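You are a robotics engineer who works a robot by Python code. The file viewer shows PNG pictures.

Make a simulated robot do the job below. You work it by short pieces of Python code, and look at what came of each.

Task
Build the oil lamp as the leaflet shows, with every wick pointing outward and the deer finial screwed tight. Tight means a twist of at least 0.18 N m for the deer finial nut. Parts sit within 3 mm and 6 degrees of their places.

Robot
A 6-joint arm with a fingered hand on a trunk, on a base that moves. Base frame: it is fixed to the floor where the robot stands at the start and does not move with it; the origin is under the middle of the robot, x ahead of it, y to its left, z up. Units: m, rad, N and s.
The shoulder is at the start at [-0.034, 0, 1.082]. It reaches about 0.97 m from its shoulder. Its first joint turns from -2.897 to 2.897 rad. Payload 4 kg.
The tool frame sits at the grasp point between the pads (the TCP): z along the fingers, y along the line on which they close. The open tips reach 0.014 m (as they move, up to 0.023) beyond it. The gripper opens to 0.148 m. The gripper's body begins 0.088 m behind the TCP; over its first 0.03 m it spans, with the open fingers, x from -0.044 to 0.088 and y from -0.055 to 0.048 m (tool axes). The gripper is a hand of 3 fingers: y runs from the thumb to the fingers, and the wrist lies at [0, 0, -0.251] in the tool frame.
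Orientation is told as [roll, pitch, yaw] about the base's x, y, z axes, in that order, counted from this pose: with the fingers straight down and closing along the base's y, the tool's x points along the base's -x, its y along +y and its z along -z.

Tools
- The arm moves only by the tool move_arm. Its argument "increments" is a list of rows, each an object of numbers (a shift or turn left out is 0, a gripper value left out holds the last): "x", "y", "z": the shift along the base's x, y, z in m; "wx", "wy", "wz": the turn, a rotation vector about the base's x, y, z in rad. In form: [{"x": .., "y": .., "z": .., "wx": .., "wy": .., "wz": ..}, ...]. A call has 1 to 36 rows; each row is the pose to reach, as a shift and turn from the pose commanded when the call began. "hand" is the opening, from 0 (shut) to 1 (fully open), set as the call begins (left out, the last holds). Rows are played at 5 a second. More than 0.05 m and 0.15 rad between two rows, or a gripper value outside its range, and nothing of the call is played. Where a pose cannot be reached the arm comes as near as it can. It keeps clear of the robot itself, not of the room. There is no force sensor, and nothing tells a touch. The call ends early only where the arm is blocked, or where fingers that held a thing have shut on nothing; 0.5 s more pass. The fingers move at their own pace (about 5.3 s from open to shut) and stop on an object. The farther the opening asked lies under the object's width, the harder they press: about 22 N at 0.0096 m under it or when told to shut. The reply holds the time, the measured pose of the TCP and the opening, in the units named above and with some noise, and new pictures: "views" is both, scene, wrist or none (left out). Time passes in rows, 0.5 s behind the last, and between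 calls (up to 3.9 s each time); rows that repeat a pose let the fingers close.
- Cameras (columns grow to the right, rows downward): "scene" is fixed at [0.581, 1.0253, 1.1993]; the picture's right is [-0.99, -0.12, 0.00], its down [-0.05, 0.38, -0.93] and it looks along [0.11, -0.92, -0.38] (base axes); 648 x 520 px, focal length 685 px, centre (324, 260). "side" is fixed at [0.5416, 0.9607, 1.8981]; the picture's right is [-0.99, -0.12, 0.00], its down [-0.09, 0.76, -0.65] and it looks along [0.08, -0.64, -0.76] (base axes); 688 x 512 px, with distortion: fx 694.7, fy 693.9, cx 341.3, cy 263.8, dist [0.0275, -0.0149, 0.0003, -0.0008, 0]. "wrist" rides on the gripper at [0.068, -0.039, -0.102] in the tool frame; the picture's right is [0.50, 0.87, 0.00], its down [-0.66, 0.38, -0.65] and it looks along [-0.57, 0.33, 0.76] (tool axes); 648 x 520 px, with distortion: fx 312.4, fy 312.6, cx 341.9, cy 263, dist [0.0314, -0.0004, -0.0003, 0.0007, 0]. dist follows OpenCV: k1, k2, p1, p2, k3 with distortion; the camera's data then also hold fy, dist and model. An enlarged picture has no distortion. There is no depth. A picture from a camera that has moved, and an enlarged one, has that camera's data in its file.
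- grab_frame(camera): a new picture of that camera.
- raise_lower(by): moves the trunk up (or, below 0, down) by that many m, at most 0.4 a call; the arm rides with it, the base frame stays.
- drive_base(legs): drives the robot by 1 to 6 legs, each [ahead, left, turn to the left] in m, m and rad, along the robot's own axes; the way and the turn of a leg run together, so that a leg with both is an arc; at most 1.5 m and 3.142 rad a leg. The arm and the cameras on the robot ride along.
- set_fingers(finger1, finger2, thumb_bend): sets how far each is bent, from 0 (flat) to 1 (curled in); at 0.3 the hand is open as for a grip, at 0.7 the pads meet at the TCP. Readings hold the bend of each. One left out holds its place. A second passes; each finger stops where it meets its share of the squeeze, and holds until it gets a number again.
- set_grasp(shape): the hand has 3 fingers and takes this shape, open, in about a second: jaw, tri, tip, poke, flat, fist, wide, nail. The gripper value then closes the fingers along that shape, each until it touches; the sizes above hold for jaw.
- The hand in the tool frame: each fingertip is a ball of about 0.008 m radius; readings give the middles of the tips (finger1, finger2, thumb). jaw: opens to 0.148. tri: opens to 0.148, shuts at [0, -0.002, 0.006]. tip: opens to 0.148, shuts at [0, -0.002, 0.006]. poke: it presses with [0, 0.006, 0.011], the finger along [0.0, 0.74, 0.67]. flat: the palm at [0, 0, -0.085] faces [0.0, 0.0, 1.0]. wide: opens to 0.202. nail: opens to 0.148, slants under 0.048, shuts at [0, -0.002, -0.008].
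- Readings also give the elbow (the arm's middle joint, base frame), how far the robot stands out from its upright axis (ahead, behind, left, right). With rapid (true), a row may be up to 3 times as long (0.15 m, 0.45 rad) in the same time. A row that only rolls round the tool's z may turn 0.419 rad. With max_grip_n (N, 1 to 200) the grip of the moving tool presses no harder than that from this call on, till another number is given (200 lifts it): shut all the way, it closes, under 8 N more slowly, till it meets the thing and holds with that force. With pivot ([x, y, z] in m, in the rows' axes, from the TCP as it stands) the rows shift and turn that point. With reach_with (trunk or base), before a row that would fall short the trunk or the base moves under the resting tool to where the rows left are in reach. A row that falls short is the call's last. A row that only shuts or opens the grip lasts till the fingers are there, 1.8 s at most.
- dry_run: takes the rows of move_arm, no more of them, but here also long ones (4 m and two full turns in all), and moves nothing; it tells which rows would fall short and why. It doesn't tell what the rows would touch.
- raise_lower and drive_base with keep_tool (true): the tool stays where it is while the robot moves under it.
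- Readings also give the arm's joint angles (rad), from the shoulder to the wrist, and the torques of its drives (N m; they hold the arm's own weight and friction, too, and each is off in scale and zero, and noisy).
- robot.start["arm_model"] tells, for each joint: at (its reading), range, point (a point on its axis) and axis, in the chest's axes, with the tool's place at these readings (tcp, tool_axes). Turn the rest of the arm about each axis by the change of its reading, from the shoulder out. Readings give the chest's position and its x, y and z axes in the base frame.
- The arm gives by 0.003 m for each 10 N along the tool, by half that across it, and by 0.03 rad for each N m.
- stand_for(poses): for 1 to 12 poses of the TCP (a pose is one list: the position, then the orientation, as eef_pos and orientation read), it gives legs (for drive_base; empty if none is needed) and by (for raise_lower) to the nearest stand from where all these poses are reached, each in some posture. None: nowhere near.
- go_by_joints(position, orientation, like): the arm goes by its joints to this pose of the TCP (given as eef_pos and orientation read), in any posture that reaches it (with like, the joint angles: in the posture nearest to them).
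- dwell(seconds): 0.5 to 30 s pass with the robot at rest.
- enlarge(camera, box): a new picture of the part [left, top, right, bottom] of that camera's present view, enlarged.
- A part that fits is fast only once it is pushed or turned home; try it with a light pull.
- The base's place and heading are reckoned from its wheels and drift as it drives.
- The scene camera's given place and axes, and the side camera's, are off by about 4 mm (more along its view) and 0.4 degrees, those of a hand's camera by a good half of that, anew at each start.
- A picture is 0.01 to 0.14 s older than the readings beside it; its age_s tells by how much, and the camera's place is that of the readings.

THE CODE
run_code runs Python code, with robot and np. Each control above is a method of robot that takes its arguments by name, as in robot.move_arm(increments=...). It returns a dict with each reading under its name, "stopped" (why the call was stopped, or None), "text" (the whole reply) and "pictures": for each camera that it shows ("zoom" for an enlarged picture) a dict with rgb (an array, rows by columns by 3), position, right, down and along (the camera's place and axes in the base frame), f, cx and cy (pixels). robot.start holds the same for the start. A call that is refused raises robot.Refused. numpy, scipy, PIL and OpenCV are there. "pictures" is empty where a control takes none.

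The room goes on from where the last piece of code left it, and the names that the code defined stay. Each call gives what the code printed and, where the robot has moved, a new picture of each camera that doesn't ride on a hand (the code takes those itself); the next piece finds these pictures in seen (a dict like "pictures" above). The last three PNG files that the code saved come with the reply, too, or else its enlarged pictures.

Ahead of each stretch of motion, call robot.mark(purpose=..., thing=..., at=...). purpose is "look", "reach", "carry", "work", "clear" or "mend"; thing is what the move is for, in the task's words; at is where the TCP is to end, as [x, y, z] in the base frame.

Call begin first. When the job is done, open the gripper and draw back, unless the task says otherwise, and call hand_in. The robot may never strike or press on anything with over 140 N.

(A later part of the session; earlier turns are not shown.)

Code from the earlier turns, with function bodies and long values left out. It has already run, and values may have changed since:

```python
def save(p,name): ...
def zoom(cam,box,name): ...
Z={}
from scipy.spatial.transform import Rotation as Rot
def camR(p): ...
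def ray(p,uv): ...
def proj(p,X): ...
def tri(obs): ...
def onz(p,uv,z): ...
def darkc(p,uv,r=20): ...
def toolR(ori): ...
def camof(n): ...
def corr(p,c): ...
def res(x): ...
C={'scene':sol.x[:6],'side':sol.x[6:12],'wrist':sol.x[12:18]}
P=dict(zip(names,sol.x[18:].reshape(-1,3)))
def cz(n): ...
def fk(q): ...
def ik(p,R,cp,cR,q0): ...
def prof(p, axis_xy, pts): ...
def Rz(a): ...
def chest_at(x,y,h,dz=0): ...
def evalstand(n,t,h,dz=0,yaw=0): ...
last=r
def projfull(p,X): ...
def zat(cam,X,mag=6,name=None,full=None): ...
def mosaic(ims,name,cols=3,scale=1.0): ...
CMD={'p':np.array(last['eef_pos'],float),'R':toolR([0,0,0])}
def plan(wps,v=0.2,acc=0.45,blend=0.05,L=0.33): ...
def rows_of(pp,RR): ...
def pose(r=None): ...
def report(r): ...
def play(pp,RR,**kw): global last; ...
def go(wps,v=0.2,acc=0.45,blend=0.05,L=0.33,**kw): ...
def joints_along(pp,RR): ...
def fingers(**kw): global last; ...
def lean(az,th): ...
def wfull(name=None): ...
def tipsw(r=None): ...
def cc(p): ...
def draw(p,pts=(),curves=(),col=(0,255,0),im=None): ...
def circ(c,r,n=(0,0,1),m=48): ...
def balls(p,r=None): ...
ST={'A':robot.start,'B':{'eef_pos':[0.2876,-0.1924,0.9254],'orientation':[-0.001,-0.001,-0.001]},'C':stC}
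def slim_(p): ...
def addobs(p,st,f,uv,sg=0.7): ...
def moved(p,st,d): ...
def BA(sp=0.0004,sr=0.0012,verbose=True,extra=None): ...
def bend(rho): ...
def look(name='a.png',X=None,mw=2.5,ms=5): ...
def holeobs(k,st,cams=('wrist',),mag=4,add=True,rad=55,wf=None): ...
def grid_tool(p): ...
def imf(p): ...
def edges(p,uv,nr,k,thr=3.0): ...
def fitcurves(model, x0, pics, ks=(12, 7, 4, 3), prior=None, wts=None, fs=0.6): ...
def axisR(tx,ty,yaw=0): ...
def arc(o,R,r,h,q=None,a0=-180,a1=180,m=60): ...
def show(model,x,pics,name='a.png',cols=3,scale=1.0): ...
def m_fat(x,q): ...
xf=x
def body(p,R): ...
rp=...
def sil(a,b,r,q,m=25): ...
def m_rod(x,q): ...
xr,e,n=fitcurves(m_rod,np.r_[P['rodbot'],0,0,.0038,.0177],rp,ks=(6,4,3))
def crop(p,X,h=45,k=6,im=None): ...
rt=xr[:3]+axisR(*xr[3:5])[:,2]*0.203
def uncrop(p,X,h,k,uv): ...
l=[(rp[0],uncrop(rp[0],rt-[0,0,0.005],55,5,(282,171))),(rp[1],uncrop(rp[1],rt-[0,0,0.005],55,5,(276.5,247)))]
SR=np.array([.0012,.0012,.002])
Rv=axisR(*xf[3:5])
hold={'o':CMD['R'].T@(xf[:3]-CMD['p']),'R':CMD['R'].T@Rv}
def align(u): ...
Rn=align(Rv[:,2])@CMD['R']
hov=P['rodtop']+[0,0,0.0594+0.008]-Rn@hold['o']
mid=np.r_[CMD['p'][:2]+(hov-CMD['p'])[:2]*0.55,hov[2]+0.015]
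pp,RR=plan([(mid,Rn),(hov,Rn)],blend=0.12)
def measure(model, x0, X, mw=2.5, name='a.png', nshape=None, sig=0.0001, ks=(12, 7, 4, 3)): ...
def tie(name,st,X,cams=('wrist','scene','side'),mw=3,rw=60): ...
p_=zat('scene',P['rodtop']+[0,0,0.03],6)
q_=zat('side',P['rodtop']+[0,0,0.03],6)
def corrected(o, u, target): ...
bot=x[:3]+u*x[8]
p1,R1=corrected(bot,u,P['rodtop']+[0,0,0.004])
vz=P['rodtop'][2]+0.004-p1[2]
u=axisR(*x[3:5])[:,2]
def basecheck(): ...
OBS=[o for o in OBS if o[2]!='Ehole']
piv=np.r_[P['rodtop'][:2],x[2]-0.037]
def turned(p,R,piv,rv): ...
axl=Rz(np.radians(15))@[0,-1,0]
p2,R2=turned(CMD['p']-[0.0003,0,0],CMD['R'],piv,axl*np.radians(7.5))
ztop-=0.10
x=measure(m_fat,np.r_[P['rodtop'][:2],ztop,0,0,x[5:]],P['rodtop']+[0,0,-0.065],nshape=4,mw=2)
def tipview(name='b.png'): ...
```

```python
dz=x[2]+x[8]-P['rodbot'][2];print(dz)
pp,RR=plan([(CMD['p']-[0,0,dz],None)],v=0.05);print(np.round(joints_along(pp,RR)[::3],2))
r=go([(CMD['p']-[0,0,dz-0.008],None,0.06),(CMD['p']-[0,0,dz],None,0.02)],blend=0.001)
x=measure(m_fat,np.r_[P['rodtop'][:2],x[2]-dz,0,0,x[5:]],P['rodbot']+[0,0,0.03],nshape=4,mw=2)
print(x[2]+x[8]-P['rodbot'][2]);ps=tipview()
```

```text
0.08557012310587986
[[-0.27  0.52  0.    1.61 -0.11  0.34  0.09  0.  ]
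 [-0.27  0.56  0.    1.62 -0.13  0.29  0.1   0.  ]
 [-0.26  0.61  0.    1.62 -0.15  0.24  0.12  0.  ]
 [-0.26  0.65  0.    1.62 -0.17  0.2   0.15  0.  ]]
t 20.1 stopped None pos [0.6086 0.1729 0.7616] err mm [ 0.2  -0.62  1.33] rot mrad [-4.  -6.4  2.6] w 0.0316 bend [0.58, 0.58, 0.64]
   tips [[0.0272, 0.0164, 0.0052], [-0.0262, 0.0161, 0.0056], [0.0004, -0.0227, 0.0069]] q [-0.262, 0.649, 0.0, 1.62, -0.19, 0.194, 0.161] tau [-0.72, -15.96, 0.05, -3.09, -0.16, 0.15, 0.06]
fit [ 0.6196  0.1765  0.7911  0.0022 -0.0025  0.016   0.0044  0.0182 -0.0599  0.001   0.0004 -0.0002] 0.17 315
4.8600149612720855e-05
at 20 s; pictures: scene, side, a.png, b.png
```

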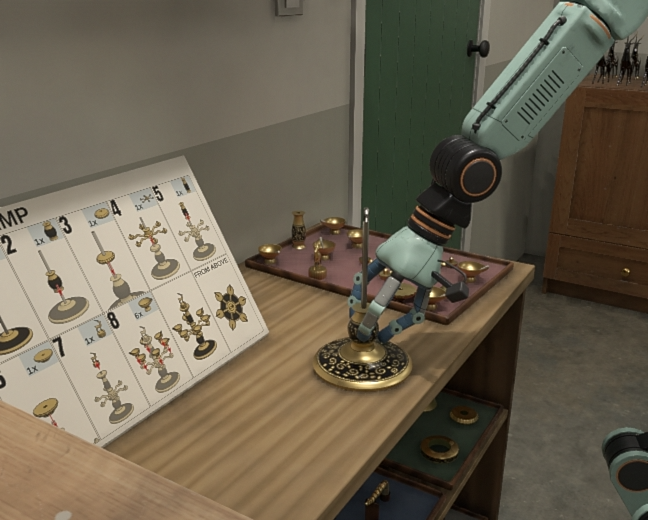

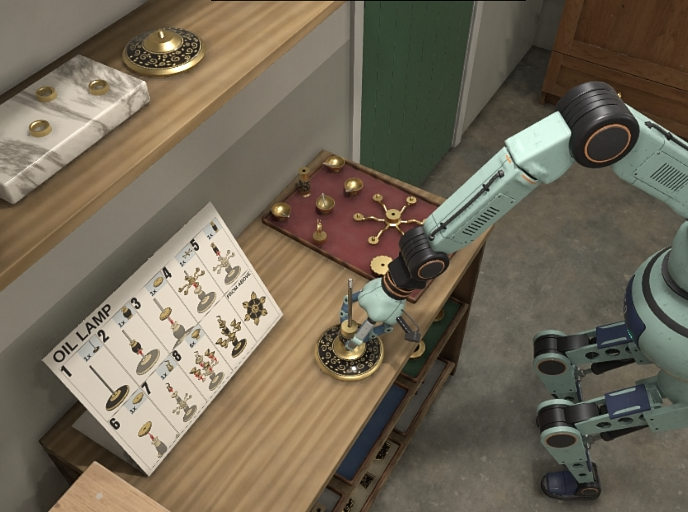

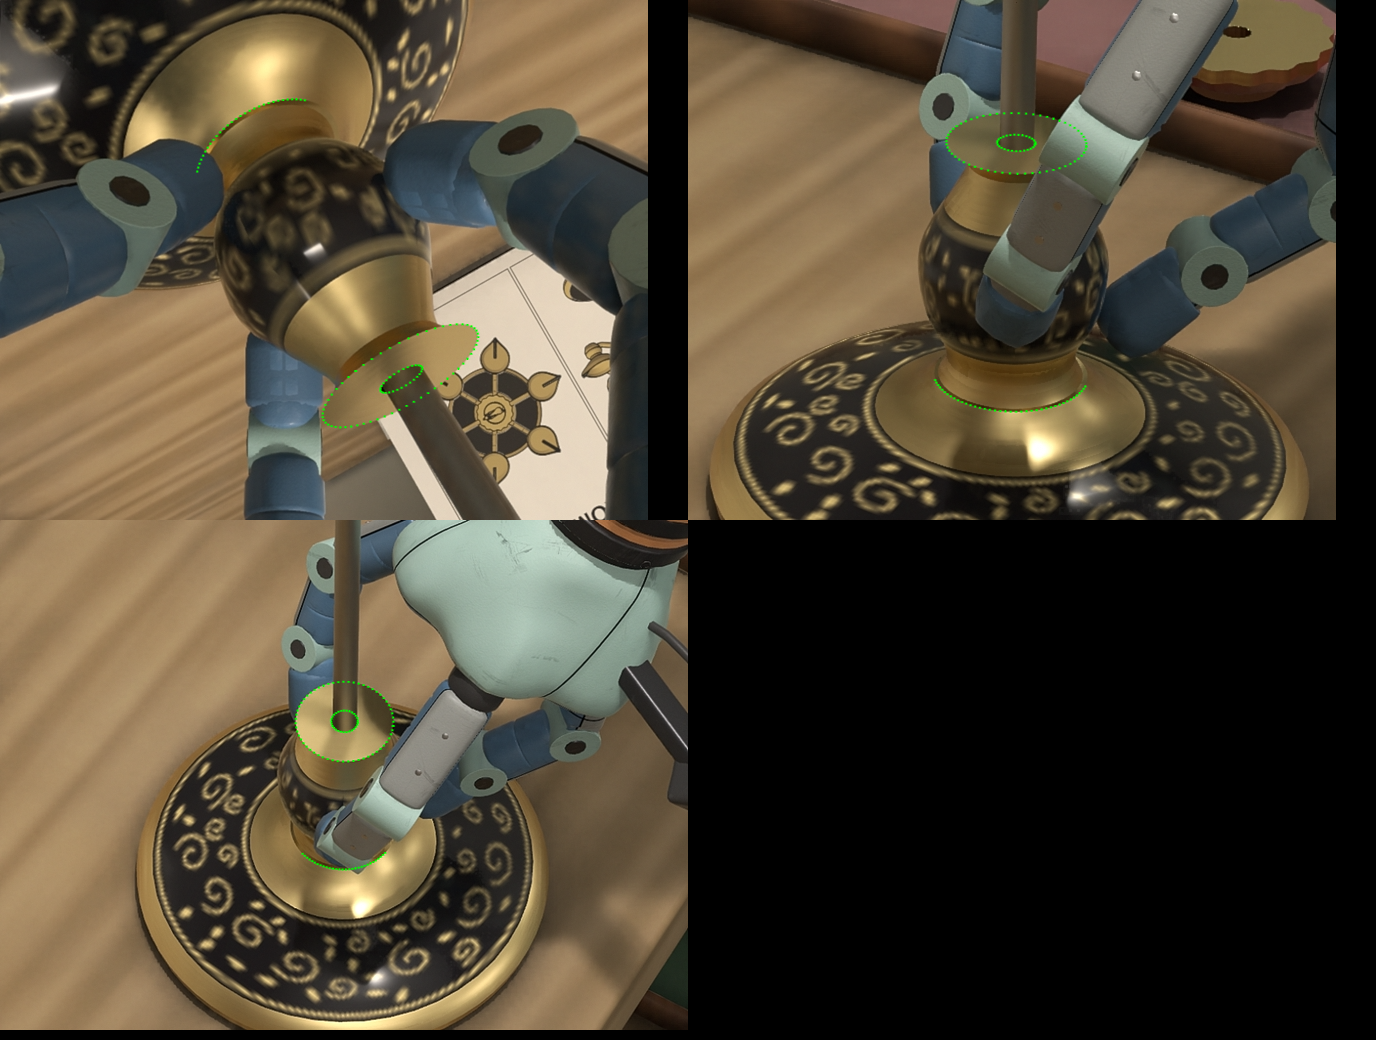

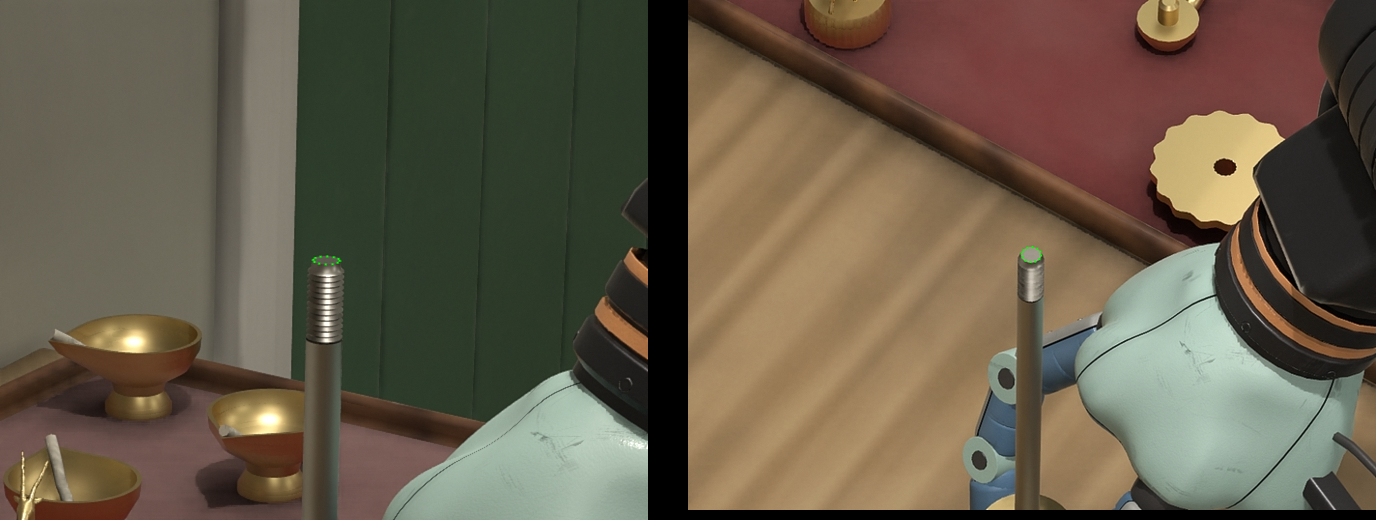

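```python
ST['F']=last
for nm,a in (('Fj3',[0.0066,-0.0325,-0.0125]),):
    tie(nm,'F',CMD['p']+CMD['R']@a)
for k,i in (('C',0),('D',2)): ST[k]=dict(ST[k])
D=BA(sp=0.0007,sr=SR,verbose=False);print(C,{k:P[k] for k in('rodtop','rodbot','fat','rib')},{k:np.round(v*1e3,1) for k,v in D.items()})
robot.mark(purpose='clear',thing='the fat vase (leaflet step 2)',at=list(map(float,CMD['p']+Rz(np.radians(15))@[-0.07,0,0.045])))
fingers(finger1=bend(0.0445),finger2=bend(0.0445),thumb_bend=bend(0.0245))
Rr=lean(20,0);cr=np.array([0,0.0185,0.006]);ztray=P['fat'][2]-0.060
gp=np.r_[P['rib'][:2],ztray+0.009]-Rr@cr
robot.mark(purpose='reach',thing='the ribbed disc (leaflet step 3)',at=list(map(float,gp)))
wps=[(CMD['p']+Rz(np.radians(15))@[-0.075,0,0.05],None,0.12),(gp+[0,0,0.09],Rr),(gp+[0,0,0.035],Rr,0.1)]
pp,RR=plan(wps,blend=[0.025,0.045]);print(np.round(joints_along(pp,RR)[::3],2))
r=go(wps,blend=[0.025,0.045],max_grip_n=7)
V=look(X=P['rib'],mw=3)
```

```text
Fj3 wrist [14.6 -3.3] (62, 46)
Fj3 scene [ 1.6 -1.8] (28, 26)
Fj3 side [1.1 1. ] (19, 12)
{'scene': array([ 0.0043, -0.0011, -0.0055,  0.0075,  0.0046, -0.    ]), 'side': array([-0.0026,  0.0013,  0.0005,  0.0038,  0.0004, -0.0002]), 'wrist': array([ 0.0002, -0.0006,  0.0056,  0.0006, -0.0013,  0.0032])} {'rodtop': array([0.6198, 0.1772, 0.9345]), 'rodbot': array([0.6198, 0.1773, 0.7311]), 'fat': array([ 0.4097, -0.192 ,  0.766 ]), 'rib': array([ 0.4788, -0.0629,  0.722 ])} {'A': array([-0.5, -0.3, -0.1, -0.1,  0.2, -0.7]), 'B': array([-0.2, -0.3, -0.3,  0.3,  0.1, -1.7]), 'C': array([ 0.4, -0.3,  0.1, -0.3,  0. ,  2.5]), 'D': array([ 0.5,  1.2,  0.2, -0.1, -0. , -0.8]), 'E': array([ 0.1, -0.1,  0.1,  0. ,  0. ,  0. ]), 'F': array([-0.2, -0.1, -0.1, -0. , -0. ,  0. ])}
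t 21.2 stopped None pos [0.609  0.1729 0.7592] err mm [ 0.6  -0.62 -1.07] rot mrad [-3.6 -0.1  0.6] w 0.0455 bend [0.5, 0.5, 0.61]
   tips [[0.038, 0.0228, 0.0063], [-0.0377, 0.0221, 0.0063], [-0.0008, -0.0247, 0.0059]] q [-0.262, 0.653, 0.0, 1.618, -0.195, 0.197, 0.168] tau [-2.31, -19.85, -0.09, -4.44, -0.02, -0.33, 0.1]
[[-0.26  0.63  0.    1.64 -0.17  0.19  0.15  0.  ]
 [-0.26  0.46  0.    1.87 -0.24  0.14  0.21  0.  ]
 [-0.1   0.38  0.    1.91  0.11  0.36 -0.29  0.  ]
 [ 0.09  0.4   0.    1.83  0.07  0.66 -0.48  0.  ]
 [ 0.14  0.5   0.    1.81  0.05  0.64 -0.52  0.  ]]
t 24.4 stopped None pos [ 0.4605 -0.0676  0.7542] err mm [-0.89  1.59 -1.8 ] rot mrad [-1.6  1.5  0.7] w 0.0458 bend [0.5, 0.5, 0.61]
   tips [[0.038, 0.0228, 0.0063], [-0.0377, 0.0221, 0.0063], [-0.0008, -0.0247, 0.0059]] q [0.134, 0.511, 0.0, 1.817, 0.04, 0.621, -0.513] tau [-0.57, -17.22, -0.32, -3.49, -0.07, -0.02, 0.14]
at 24 s; pictures: scene, side, a.png
```

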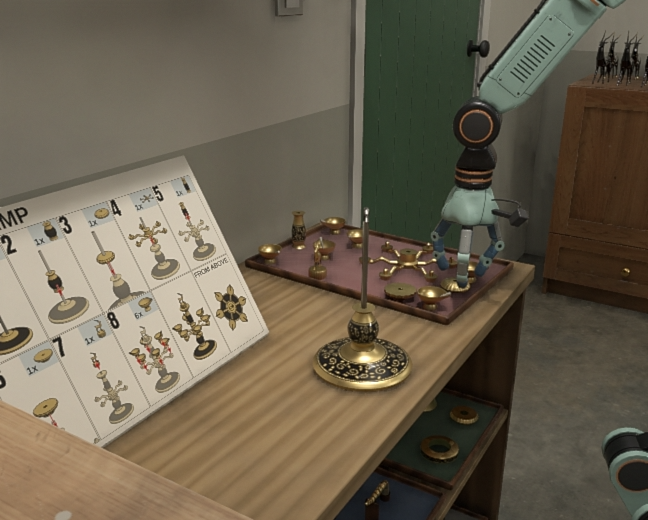

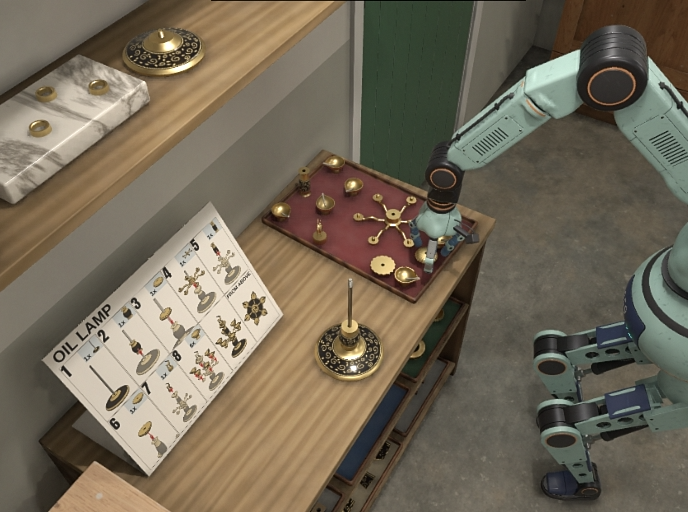

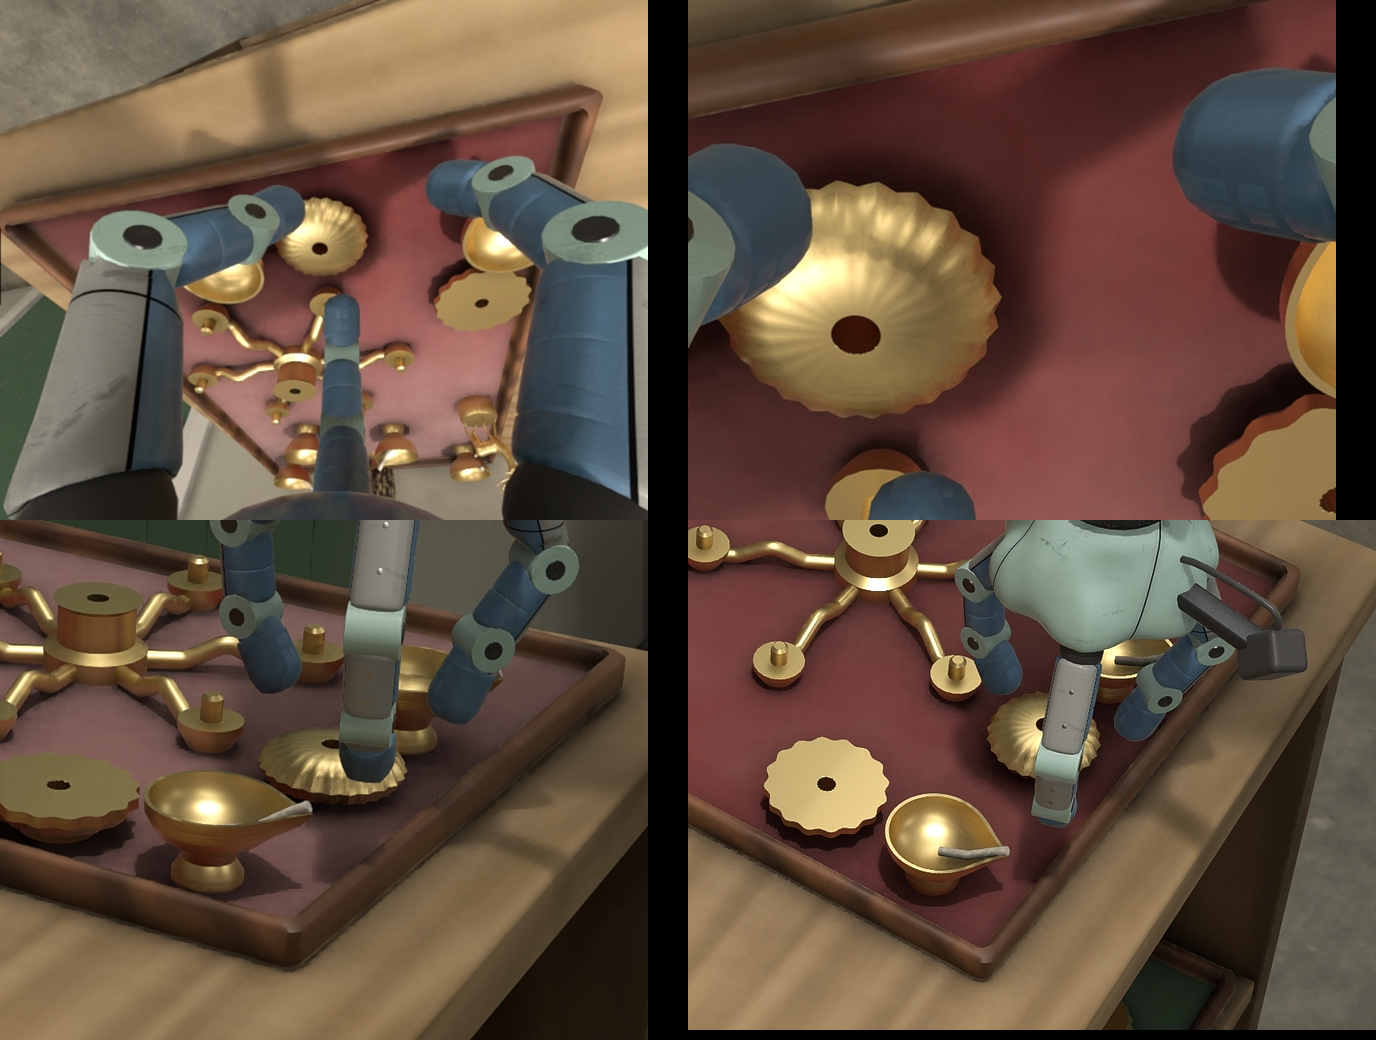

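```python
ST['G']=last
for k in('rib','plate','spider'): holeobs(k,'G',wf=V['wf'])
tie('Gj3','G',CMD['p']+CMD['R']@[0.0066,-0.0361,-0.0127])
D=BA(sp=0.0008,sr=SR,verbose=False);print(C,{k:P[k] for k in('rodtop','rodbot','fat','rib')},{k:np.round(v*1e3,1) for k,v in D.items()})
def truepose(st): 
    p,R=pose(ST[st]);return p+D[st][:3],Rot.from_rotvec(D[st][3:]).as_matrix()@R
pt,Rt=truepose('G');print('true-cmd',(pt-CMD['p'])*1e3)
pw=zat('wrist',P['rib'],4);pw['_q']=moved(cc(pw),'G',D['G'])
def m_rib0(x,q):
    o=P['rib'];t=np.linspace(-np.pi,np.pi,240);tri_=np.abs(((t-x[2])*x[4]/(2*np.pi))%1-.5)*2
    r=x[0]-x[3]*(1-tri_);return [o+np.stack([r*np.cos(t),r*np.sin(t),x[1]+0*t],1)]
def m_r(x,q): return [arc(P['rib'],np.eye(3),x[0],x[1],q,-110,110,120)]
Z['sc3']['cam']='scene';pics=[pw,Z['sc3'],Z['si3'],Z['wCrib']]
xx,e,n=fitcurves(m_r,[.0252,-.009],pics,ks=(8,5,4),fs=2);print(xx,e,n);show(m_r,xx,pics,'a.png',2)
```

```text
rib wrist [323.  260.3] [-2.7 -7.2] (93, 111)
plate wrist [325.9 259.2] [0.  1.6] (57, 38)
spider wrist [322.5 262.9] [-2.8  4.1] (46, 22)
numpy/_core/fromnumeric.py:3860: RuntimeWarning: Mean of empty slice.
  return _methods._mean(a, axis=axis, dtype=dtype,
numpy/_core/_methods.py:144: RuntimeWarning: invalid value encountered in scalar divide
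  ret = ret.dtype.type(ret / rcount)
Gj3 wrist [0.2 0.3] (121, 121)
Gj3 scene [1.2 6.6] (22, 22)
Gj3 side [-0.2  0. ] (49, 49)
{'scene': array([ 0.0044, -0.0011, -0.0034,  0.0077,  0.0051, -0.0006]), 'side': array([-0.0032,  0.0025,  0.0026,  0.0046,  0.0013, -0.0005]), 'wrist': array([-0.0001, -0.0005,  0.0054,  0.0008,  0.0002,  0.0033])} {'rodtop': array([0.6193, 0.1774, 0.9346]), 'rodbot': array([0.6192, 0.1774, 0.7318]), 'fat': array([ 0.4094, -0.192 ,  0.7664]), 'rib': array([ 0.4782, -0.0628,  0.7224])} {'A': array([-0.5, -0.4, -0.1, -0.2, -0.1, -0.6]), 'B': array([-0.4, -0.3, -0.2,  0.2, -0.3, -1.7]), 'C': array([ 0.4, -0.3,  0.3, -0.4,  0.6,  2.6]), 'D': array([ 0.7,  1.1,  0.4, -0.1, -0. , -0.9]), 'E': array([ 0.1,  0.1, -0. , -0. , -0. , -0. ]), 'F': array([-0.1, -0.2,  0. , -0. ,  0. ,  0. ]), 'G': array([-0.1,  0. , -0.3,  1. , -0.5,  0.2])}
true-cmd [-1.0101  1.6371 -2.1247]
[ 0.0253 -0.0079] 0.7360474474568643 248
at 24 s; pictures: a.png
```

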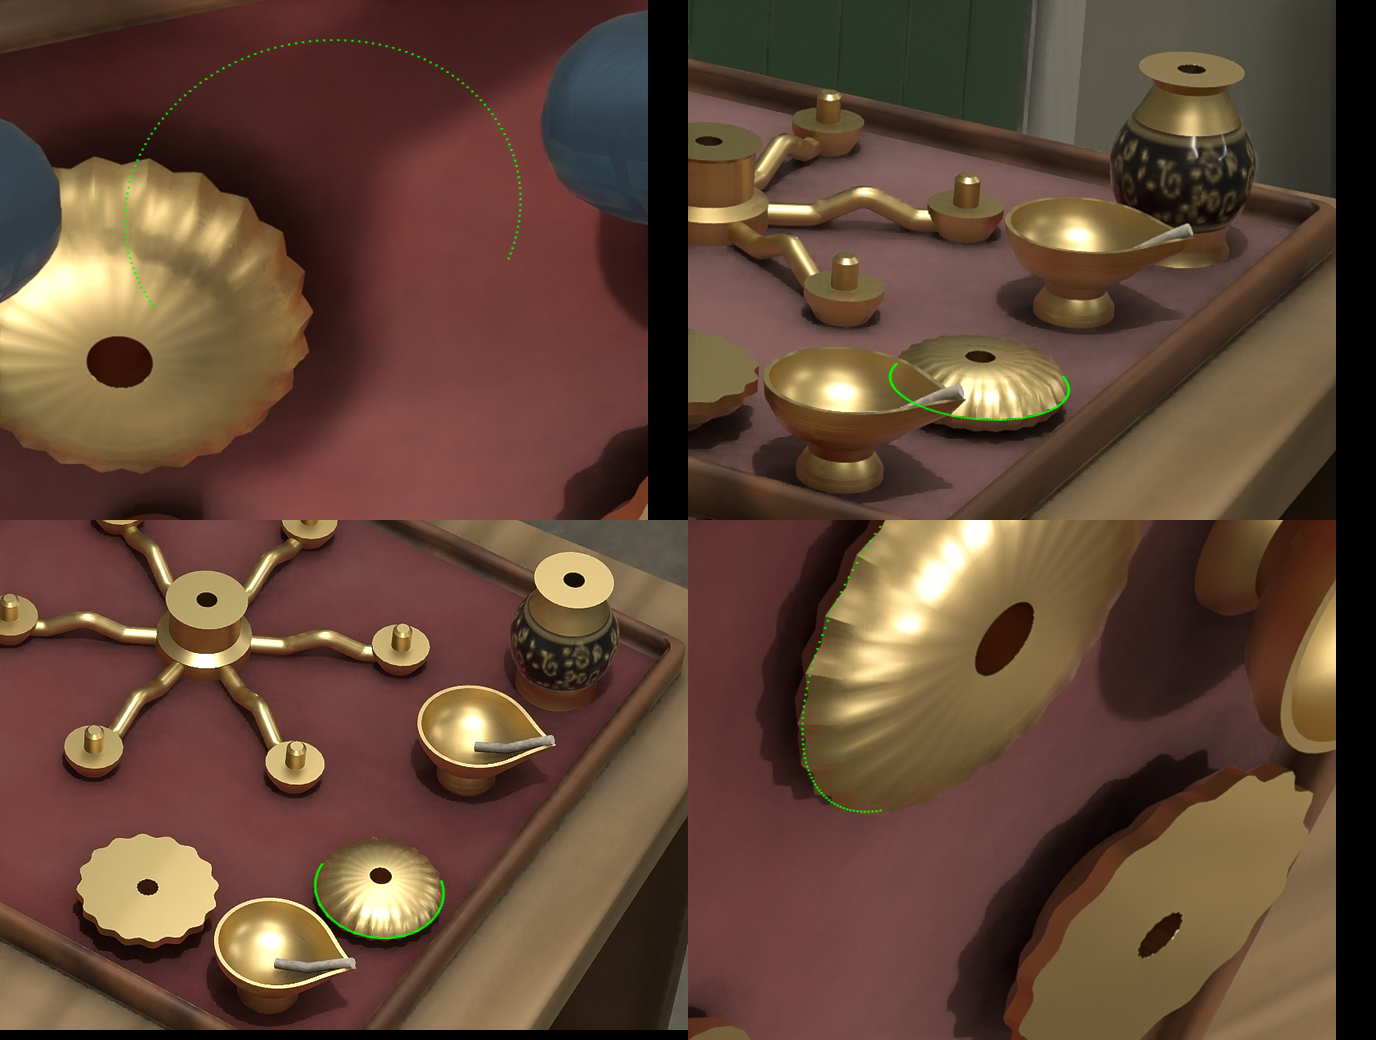

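```python
OBS=[o for o in OBS if not(o[2]=='Gj3' or (o[2]=='rib' and o[1]=='G'))]
D=BA(sp=0.0008,sr=SR,verbose=False)
pw['_q']=moved(cc(pw),'G',D['G'])
c,sz=darkc(pw,(119,362),55);P['rib2']=onz(pw['_q'],c,P['rib'][2]);print(c,sz,P['rib2'],P['rib2']-P['rib'])
pt,Rt=truepose('G');print('true-cmd',(pt-CMD['p'])*1e3,C,D['G'])
now={c:robot.grab_frame(camera=c)['pictures'][c] for c in('scene','side')}
a=zoom('side',[255,140,495,310],'b.png');b=zoom('scene',[260,195,470,400],'c.png')
mosaic([a,b,Z['scb']],'b.png',2)
import os;os.remove('c.png')
```

```text
(np.float64(119.31537598204264), np.float64(361.68836513280957)) (np.int64(66), np.int64(52)) [ 0.4739 -0.093   0.7224] [-0.0048 -0.0301  0.    ]
true-cmd [-0.5504  1.6787 -2.3789] {'scene': array([ 0.0045, -0.0013, -0.0049,  0.0076,  0.0046, -0.0002]), 'side': array([-0.0025,  0.0013,  0.0011,  0.004 ,  0.0005, -0.0004]), 'wrist': array([ 0.0002, -0.0003,  0.0056,  0.0008, -0.001 ,  0.0032])} [ 0.0003  0.0001 -0.0006  0.0005  0.0001 -0.0003]
at 24 s; pictures: b.png
```

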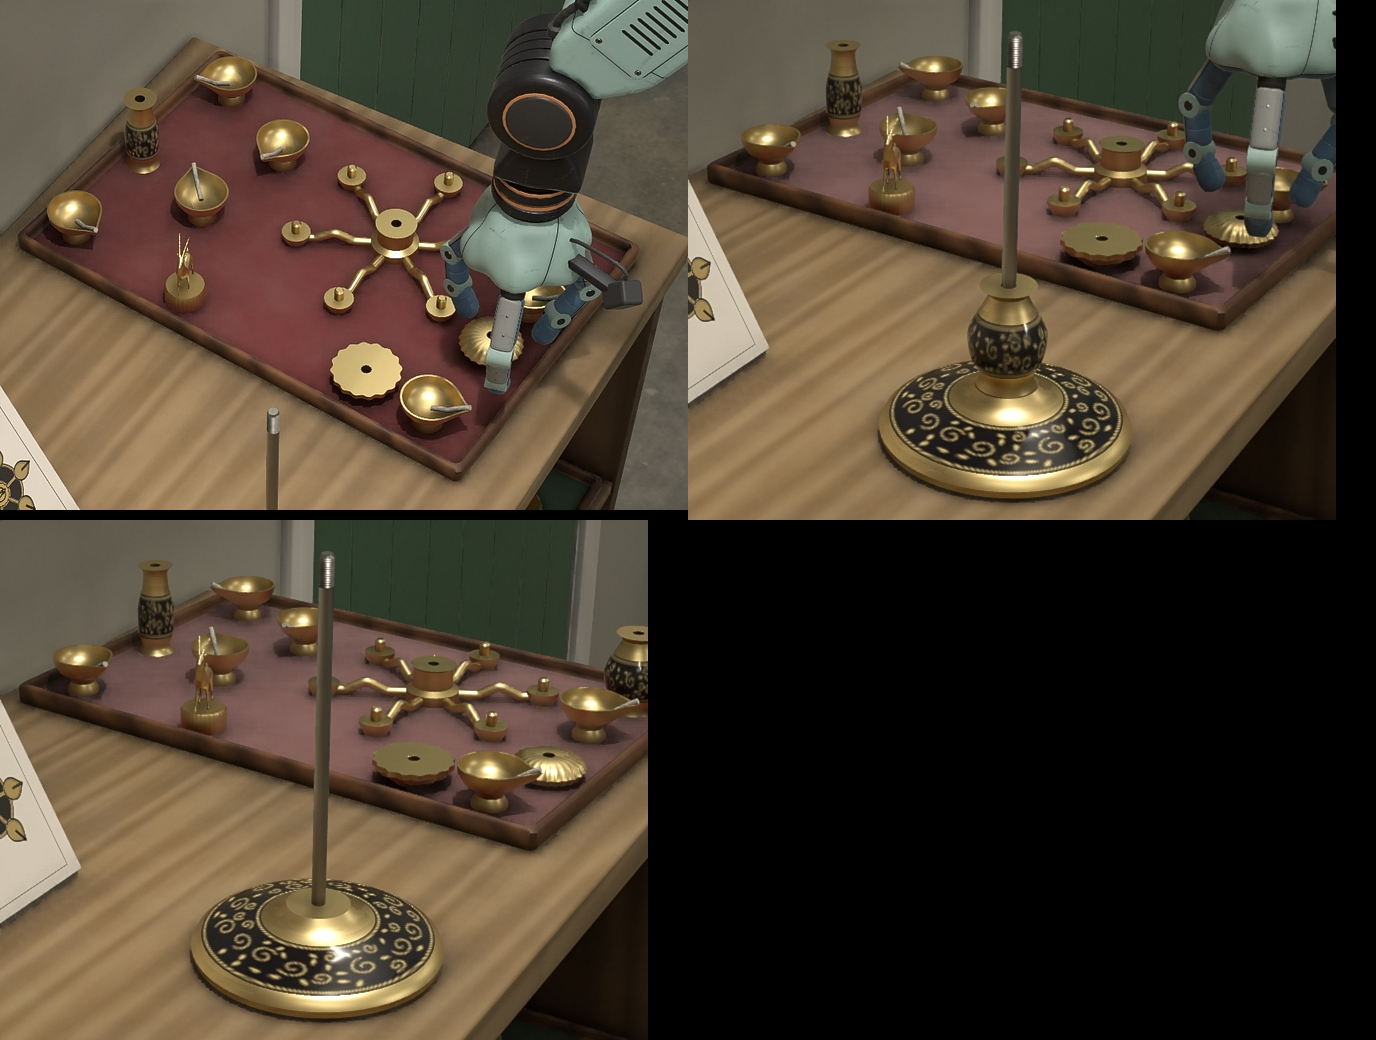

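```python
Rr=lean(12,0);gp=np.r_[P['rib2'][:2],P['rib'][2]-0.0070]-Rr@cr
robot.mark(purpose='reach',thing='the ribbed disc (leaflet step 3)',at=list(map(float,gp)))
fingers(thumb_bend=bend(0.019))
bias=np.array([-0.0002,0.0010,-0.0016])
r=go([(np.r_[(gp-bias)[:2],CMD['p'][2]],Rr,0.08),(gp-bias,Rr,0.05)],blend=0.008)
V=look(X=P['rib2'],mw=2.5)
def in_tool(p,uv,z):
    # point seen at uv, on the level z, in the tool frame of the reading
    X=onz(cc(p),uv,z);o,R=pose();return R.T@(X-o)
```

```text
t 25.3 stopped None pos [ 0.4604 -0.0675  0.7545] err mm [-0.99  1.69 -1.5 ] rot mrad [-1.6  1.5 -1.3] w 0.0416 bend [0.5, 0.5, 0.63]
   tips [[0.038, 0.0228, 0.0063], [-0.0377, 0.0221, 0.0063], [-0.0002, -0.0206, 0.0063]] q [0.134, 0.511, 0.0, 1.817, 0.04, 0.621, -0.513] tau [-0.56, -16.84, -0.07, -3.86, -0.09, 0.04, 0.0]
t 27.2 stopped None pos [ 0.455  -0.0969  0.7226] err mm [-0.99  0.94 -0.42] rot mrad [-0.4  2.   0.4] w 0.0416 bend [0.5, 0.5, 0.63]
   tips [[0.038, 0.0228, 0.0063], [-0.0377, 0.0221, 0.0063], [-0.0002, -0.0206, 0.0063]] q [0.195, 0.578, 0.0, 1.817, 0.07, 0.557, -0.461] tau [-0.57, -17.37, -0.18, -3.37, -0.07, -0.01, 0.05]
at 27 s; pictures: scene, side, a.png
```

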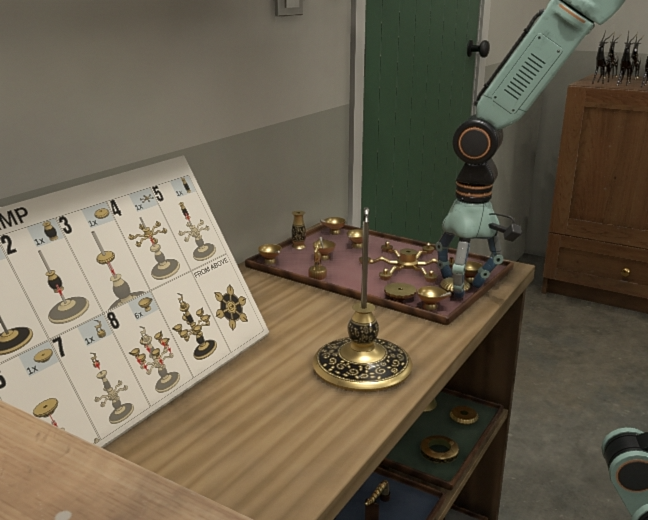

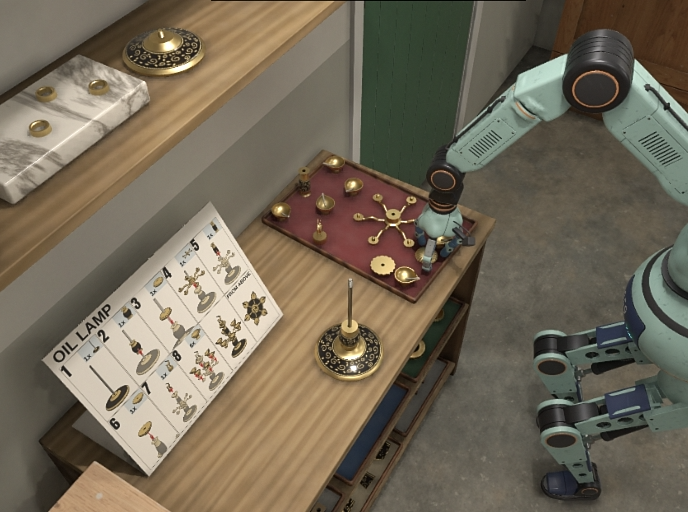

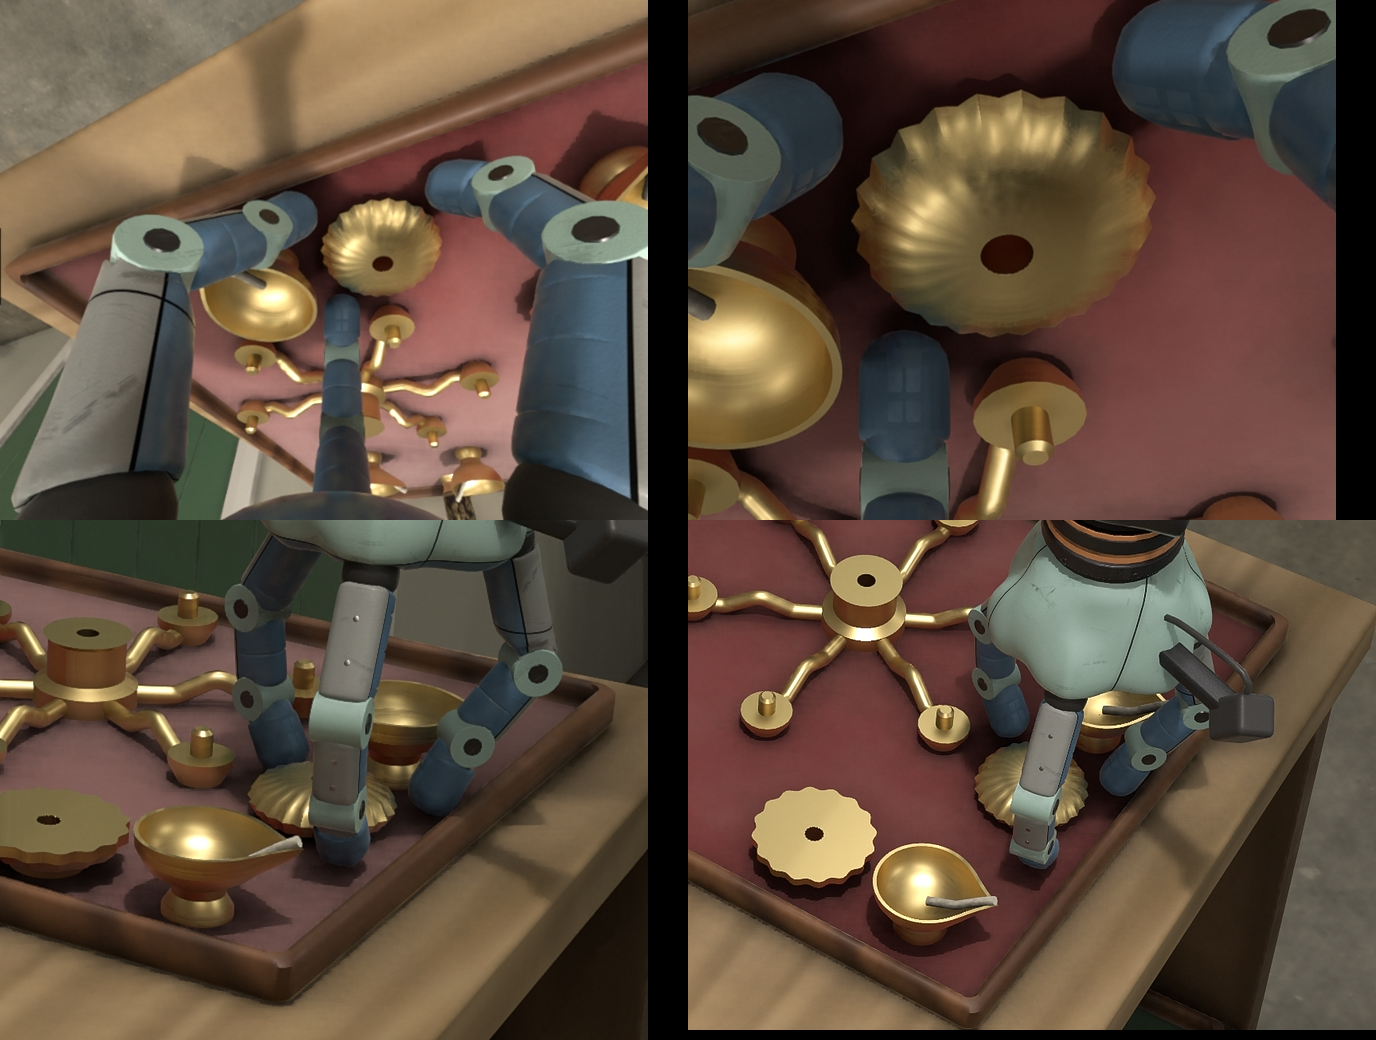

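```python
ST['H']=last
addobs(pw,'G','rib2',c,1.0);OBS[-1][0].pop('_q',None);OBS[-1][0].pop('_f',None)
def slim_(p): return {k:v for k,v in p.items() if k not in('rgb','_q','_f')}
c2,sz=darkc(V['w'],(319,254),35);print(c2,sz);addobs(V['w'],'H','rib2',c2,0.8)
addobs(V['w'],'H','p3',(347.5,455.5),1.0)
l=[(V['w'],darkc(V['w'],(34,134),35)[0]),(V['sc'],darkc(V['sc'],(473,227),14)[0]),(V['si'],darkc(V['si'],(461,239),14)[0])]
P['Hj3'],e=tri([(cc(p),uv) for p,uv in l]);print(e)
for p,uv in l: addobs(p,'H','Hj3',uv,1.0 if p['cam']=='wrist' else .6)
D=BA(sp=0.0008,sr=SR,verbose=False);pt,Rt=truepose('H');print(D['H'],'true-cmd',(pt-CMD['p'])*1e3,C['wrist'])
print('disc rim centre in tool',Rt.T@(P['rib2']-[0,0,0.0079]-pt),P['rib2'],P['rib'],P['fat'][2]-0.06)
```

```text
(np.float64(318.6143031784841), np.float64(253.989608801956)) (np.int64(53), np.int64(39))
[np.float64(0.0010001987437569006), np.float64(0.0007098949457534185), np.float64(0.0005281859166646942)]
[ 0.0013  0.0001  0.0001 -0.      0.     -0.0002] true-cmd [ 0.3246  0.998  -0.3475] [ 0.0005 -0.      0.0054  0.0009 -0.0012  0.0035]
disc rim centre in tool [0.     0.0181 0.0082] [ 0.474  -0.0931  0.7224] [ 0.4785 -0.0627  0.7228] 0.706822938497591
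at 27 s; pictures: none, as the robot has not moved
```

```python
r=go([(CMD['p']-[0,0,0.0015],None)],v=0.02)
fingers(finger1=bend(0.033),finger2=bend(0.033),thumb_bend=bend(0.0135))
V=look(X=P['rib2'],mw=2.5)
```

```text
t 27.8 stopped None pos [ 0.4564 -0.098   0.722 ] err mm [ 0.41 -0.16  0.48] rot mrad [-2.  -0.4  0.4] w 0.0416 bend [0.5, 0.51, 0.63]
   tips [[0.0378, 0.0224, 0.0063], [-0.0377, 0.0221, 0.0063], [-0.0002, -0.0206, 0.0063]] q [0.197, 0.581, 0.0, 1.813, 0.07, 0.557, -0.463] tau [-0.24, -15.99, -0.04, -2.61, 0.07, -0.12, -0.02]
t 29.0 stopped None pos [ 0.4559 -0.0977  0.7226] err mm [-0.09  0.14  1.08] rot mrad [ 3.6 -2.3 -0.6] w 0.0336 bend [0.52, 0.53, 0.66]
   tips [[0.035, 0.0198, 0.0059], [-0.0352, 0.0196, 0.0057], [0.0005, -0.0119, 0.0039]] q [0.197, 0.579, 0.0, 1.813, 0.077, 0.555, -0.469] tau [-0.21, -15.74, 0.21, -2.73, -0.15, 0.03, 0.05]
at 29 s; pictures: scene, side, a.png
```

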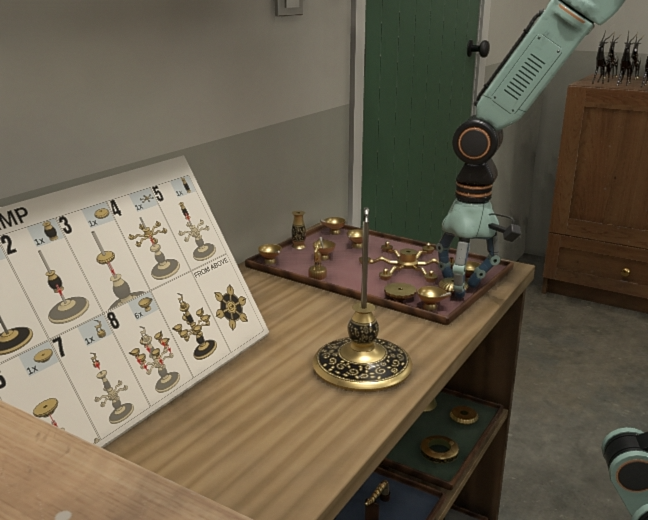

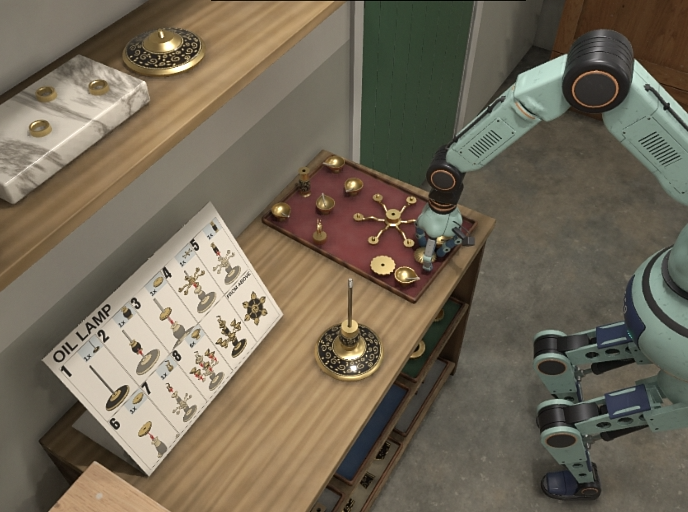

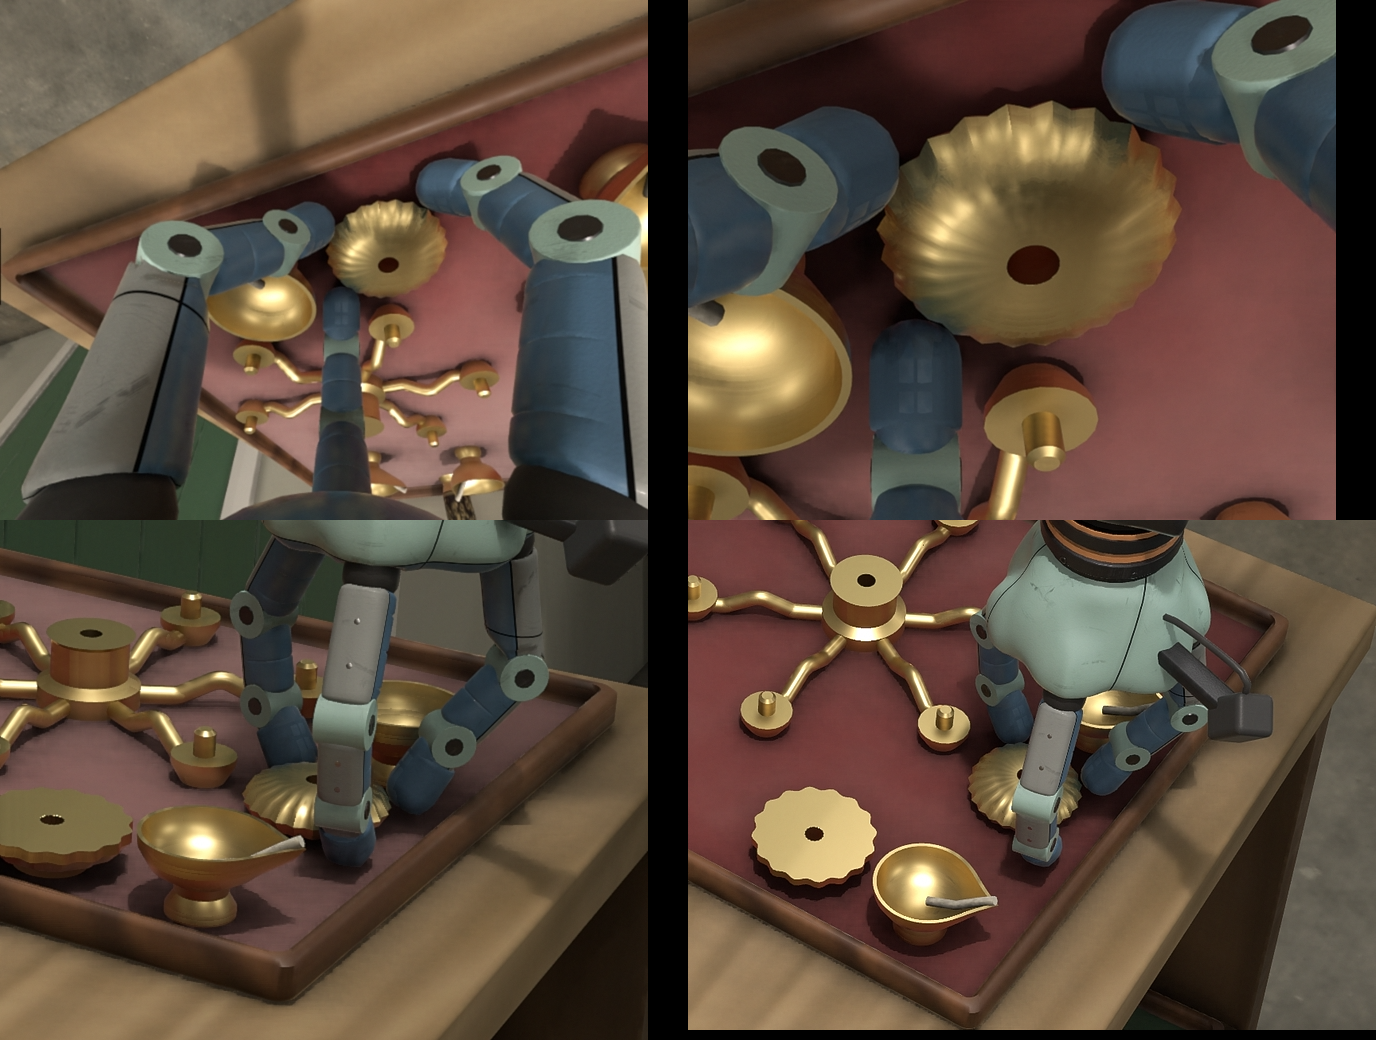

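```python
r=go([(CMD['p']+[0.0003,0,0.0018],None)],v=0.02)
fingers(finger1=bend(0.032),finger2=bend(0.032))
V=look(X=P['rib2'],mw=2.5)
```

```text
t 29.7 stopped None pos [ 0.4559 -0.0976  0.7228] err mm [-0.39  0.24 -0.52] rot mrad [ 0.8  1.2 -0.6] w 0.0337 bend [0.52, 0.53, 0.66]
   tips [[0.0357, 0.0202, 0.0073], [-0.0338, 0.0203, 0.0063], [0.0006, -0.013, 0.0045]] q [0.197, 0.579, 0.0, 1.812, 0.072, 0.559, -0.464] tau [-0.33, -16.96, -0.33, -3.31, -0.18, 0.12, 0.09]
t 30.8 stopped None pos [ 0.4559 -0.0978  0.7226] err mm [-0.39  0.04 -0.72] rot mrad [ 0.6  2.2 -0.6] w 0.0304 bend [0.54, 0.56, 0.67]
   tips [[0.0321, 0.018, 0.0066], [-0.0286, 0.0157, 0.0058], [-0.0004, -0.0135, 0.0056]] q [0.197, 0.581, 0.0, 1.812, 0.07, 0.559, -0.463] tau [-0.65, -17.65, -0.17, -2.9, 0.04, 0.09, 0.03]
at 31 s; pictures: scene, side, a.png
```

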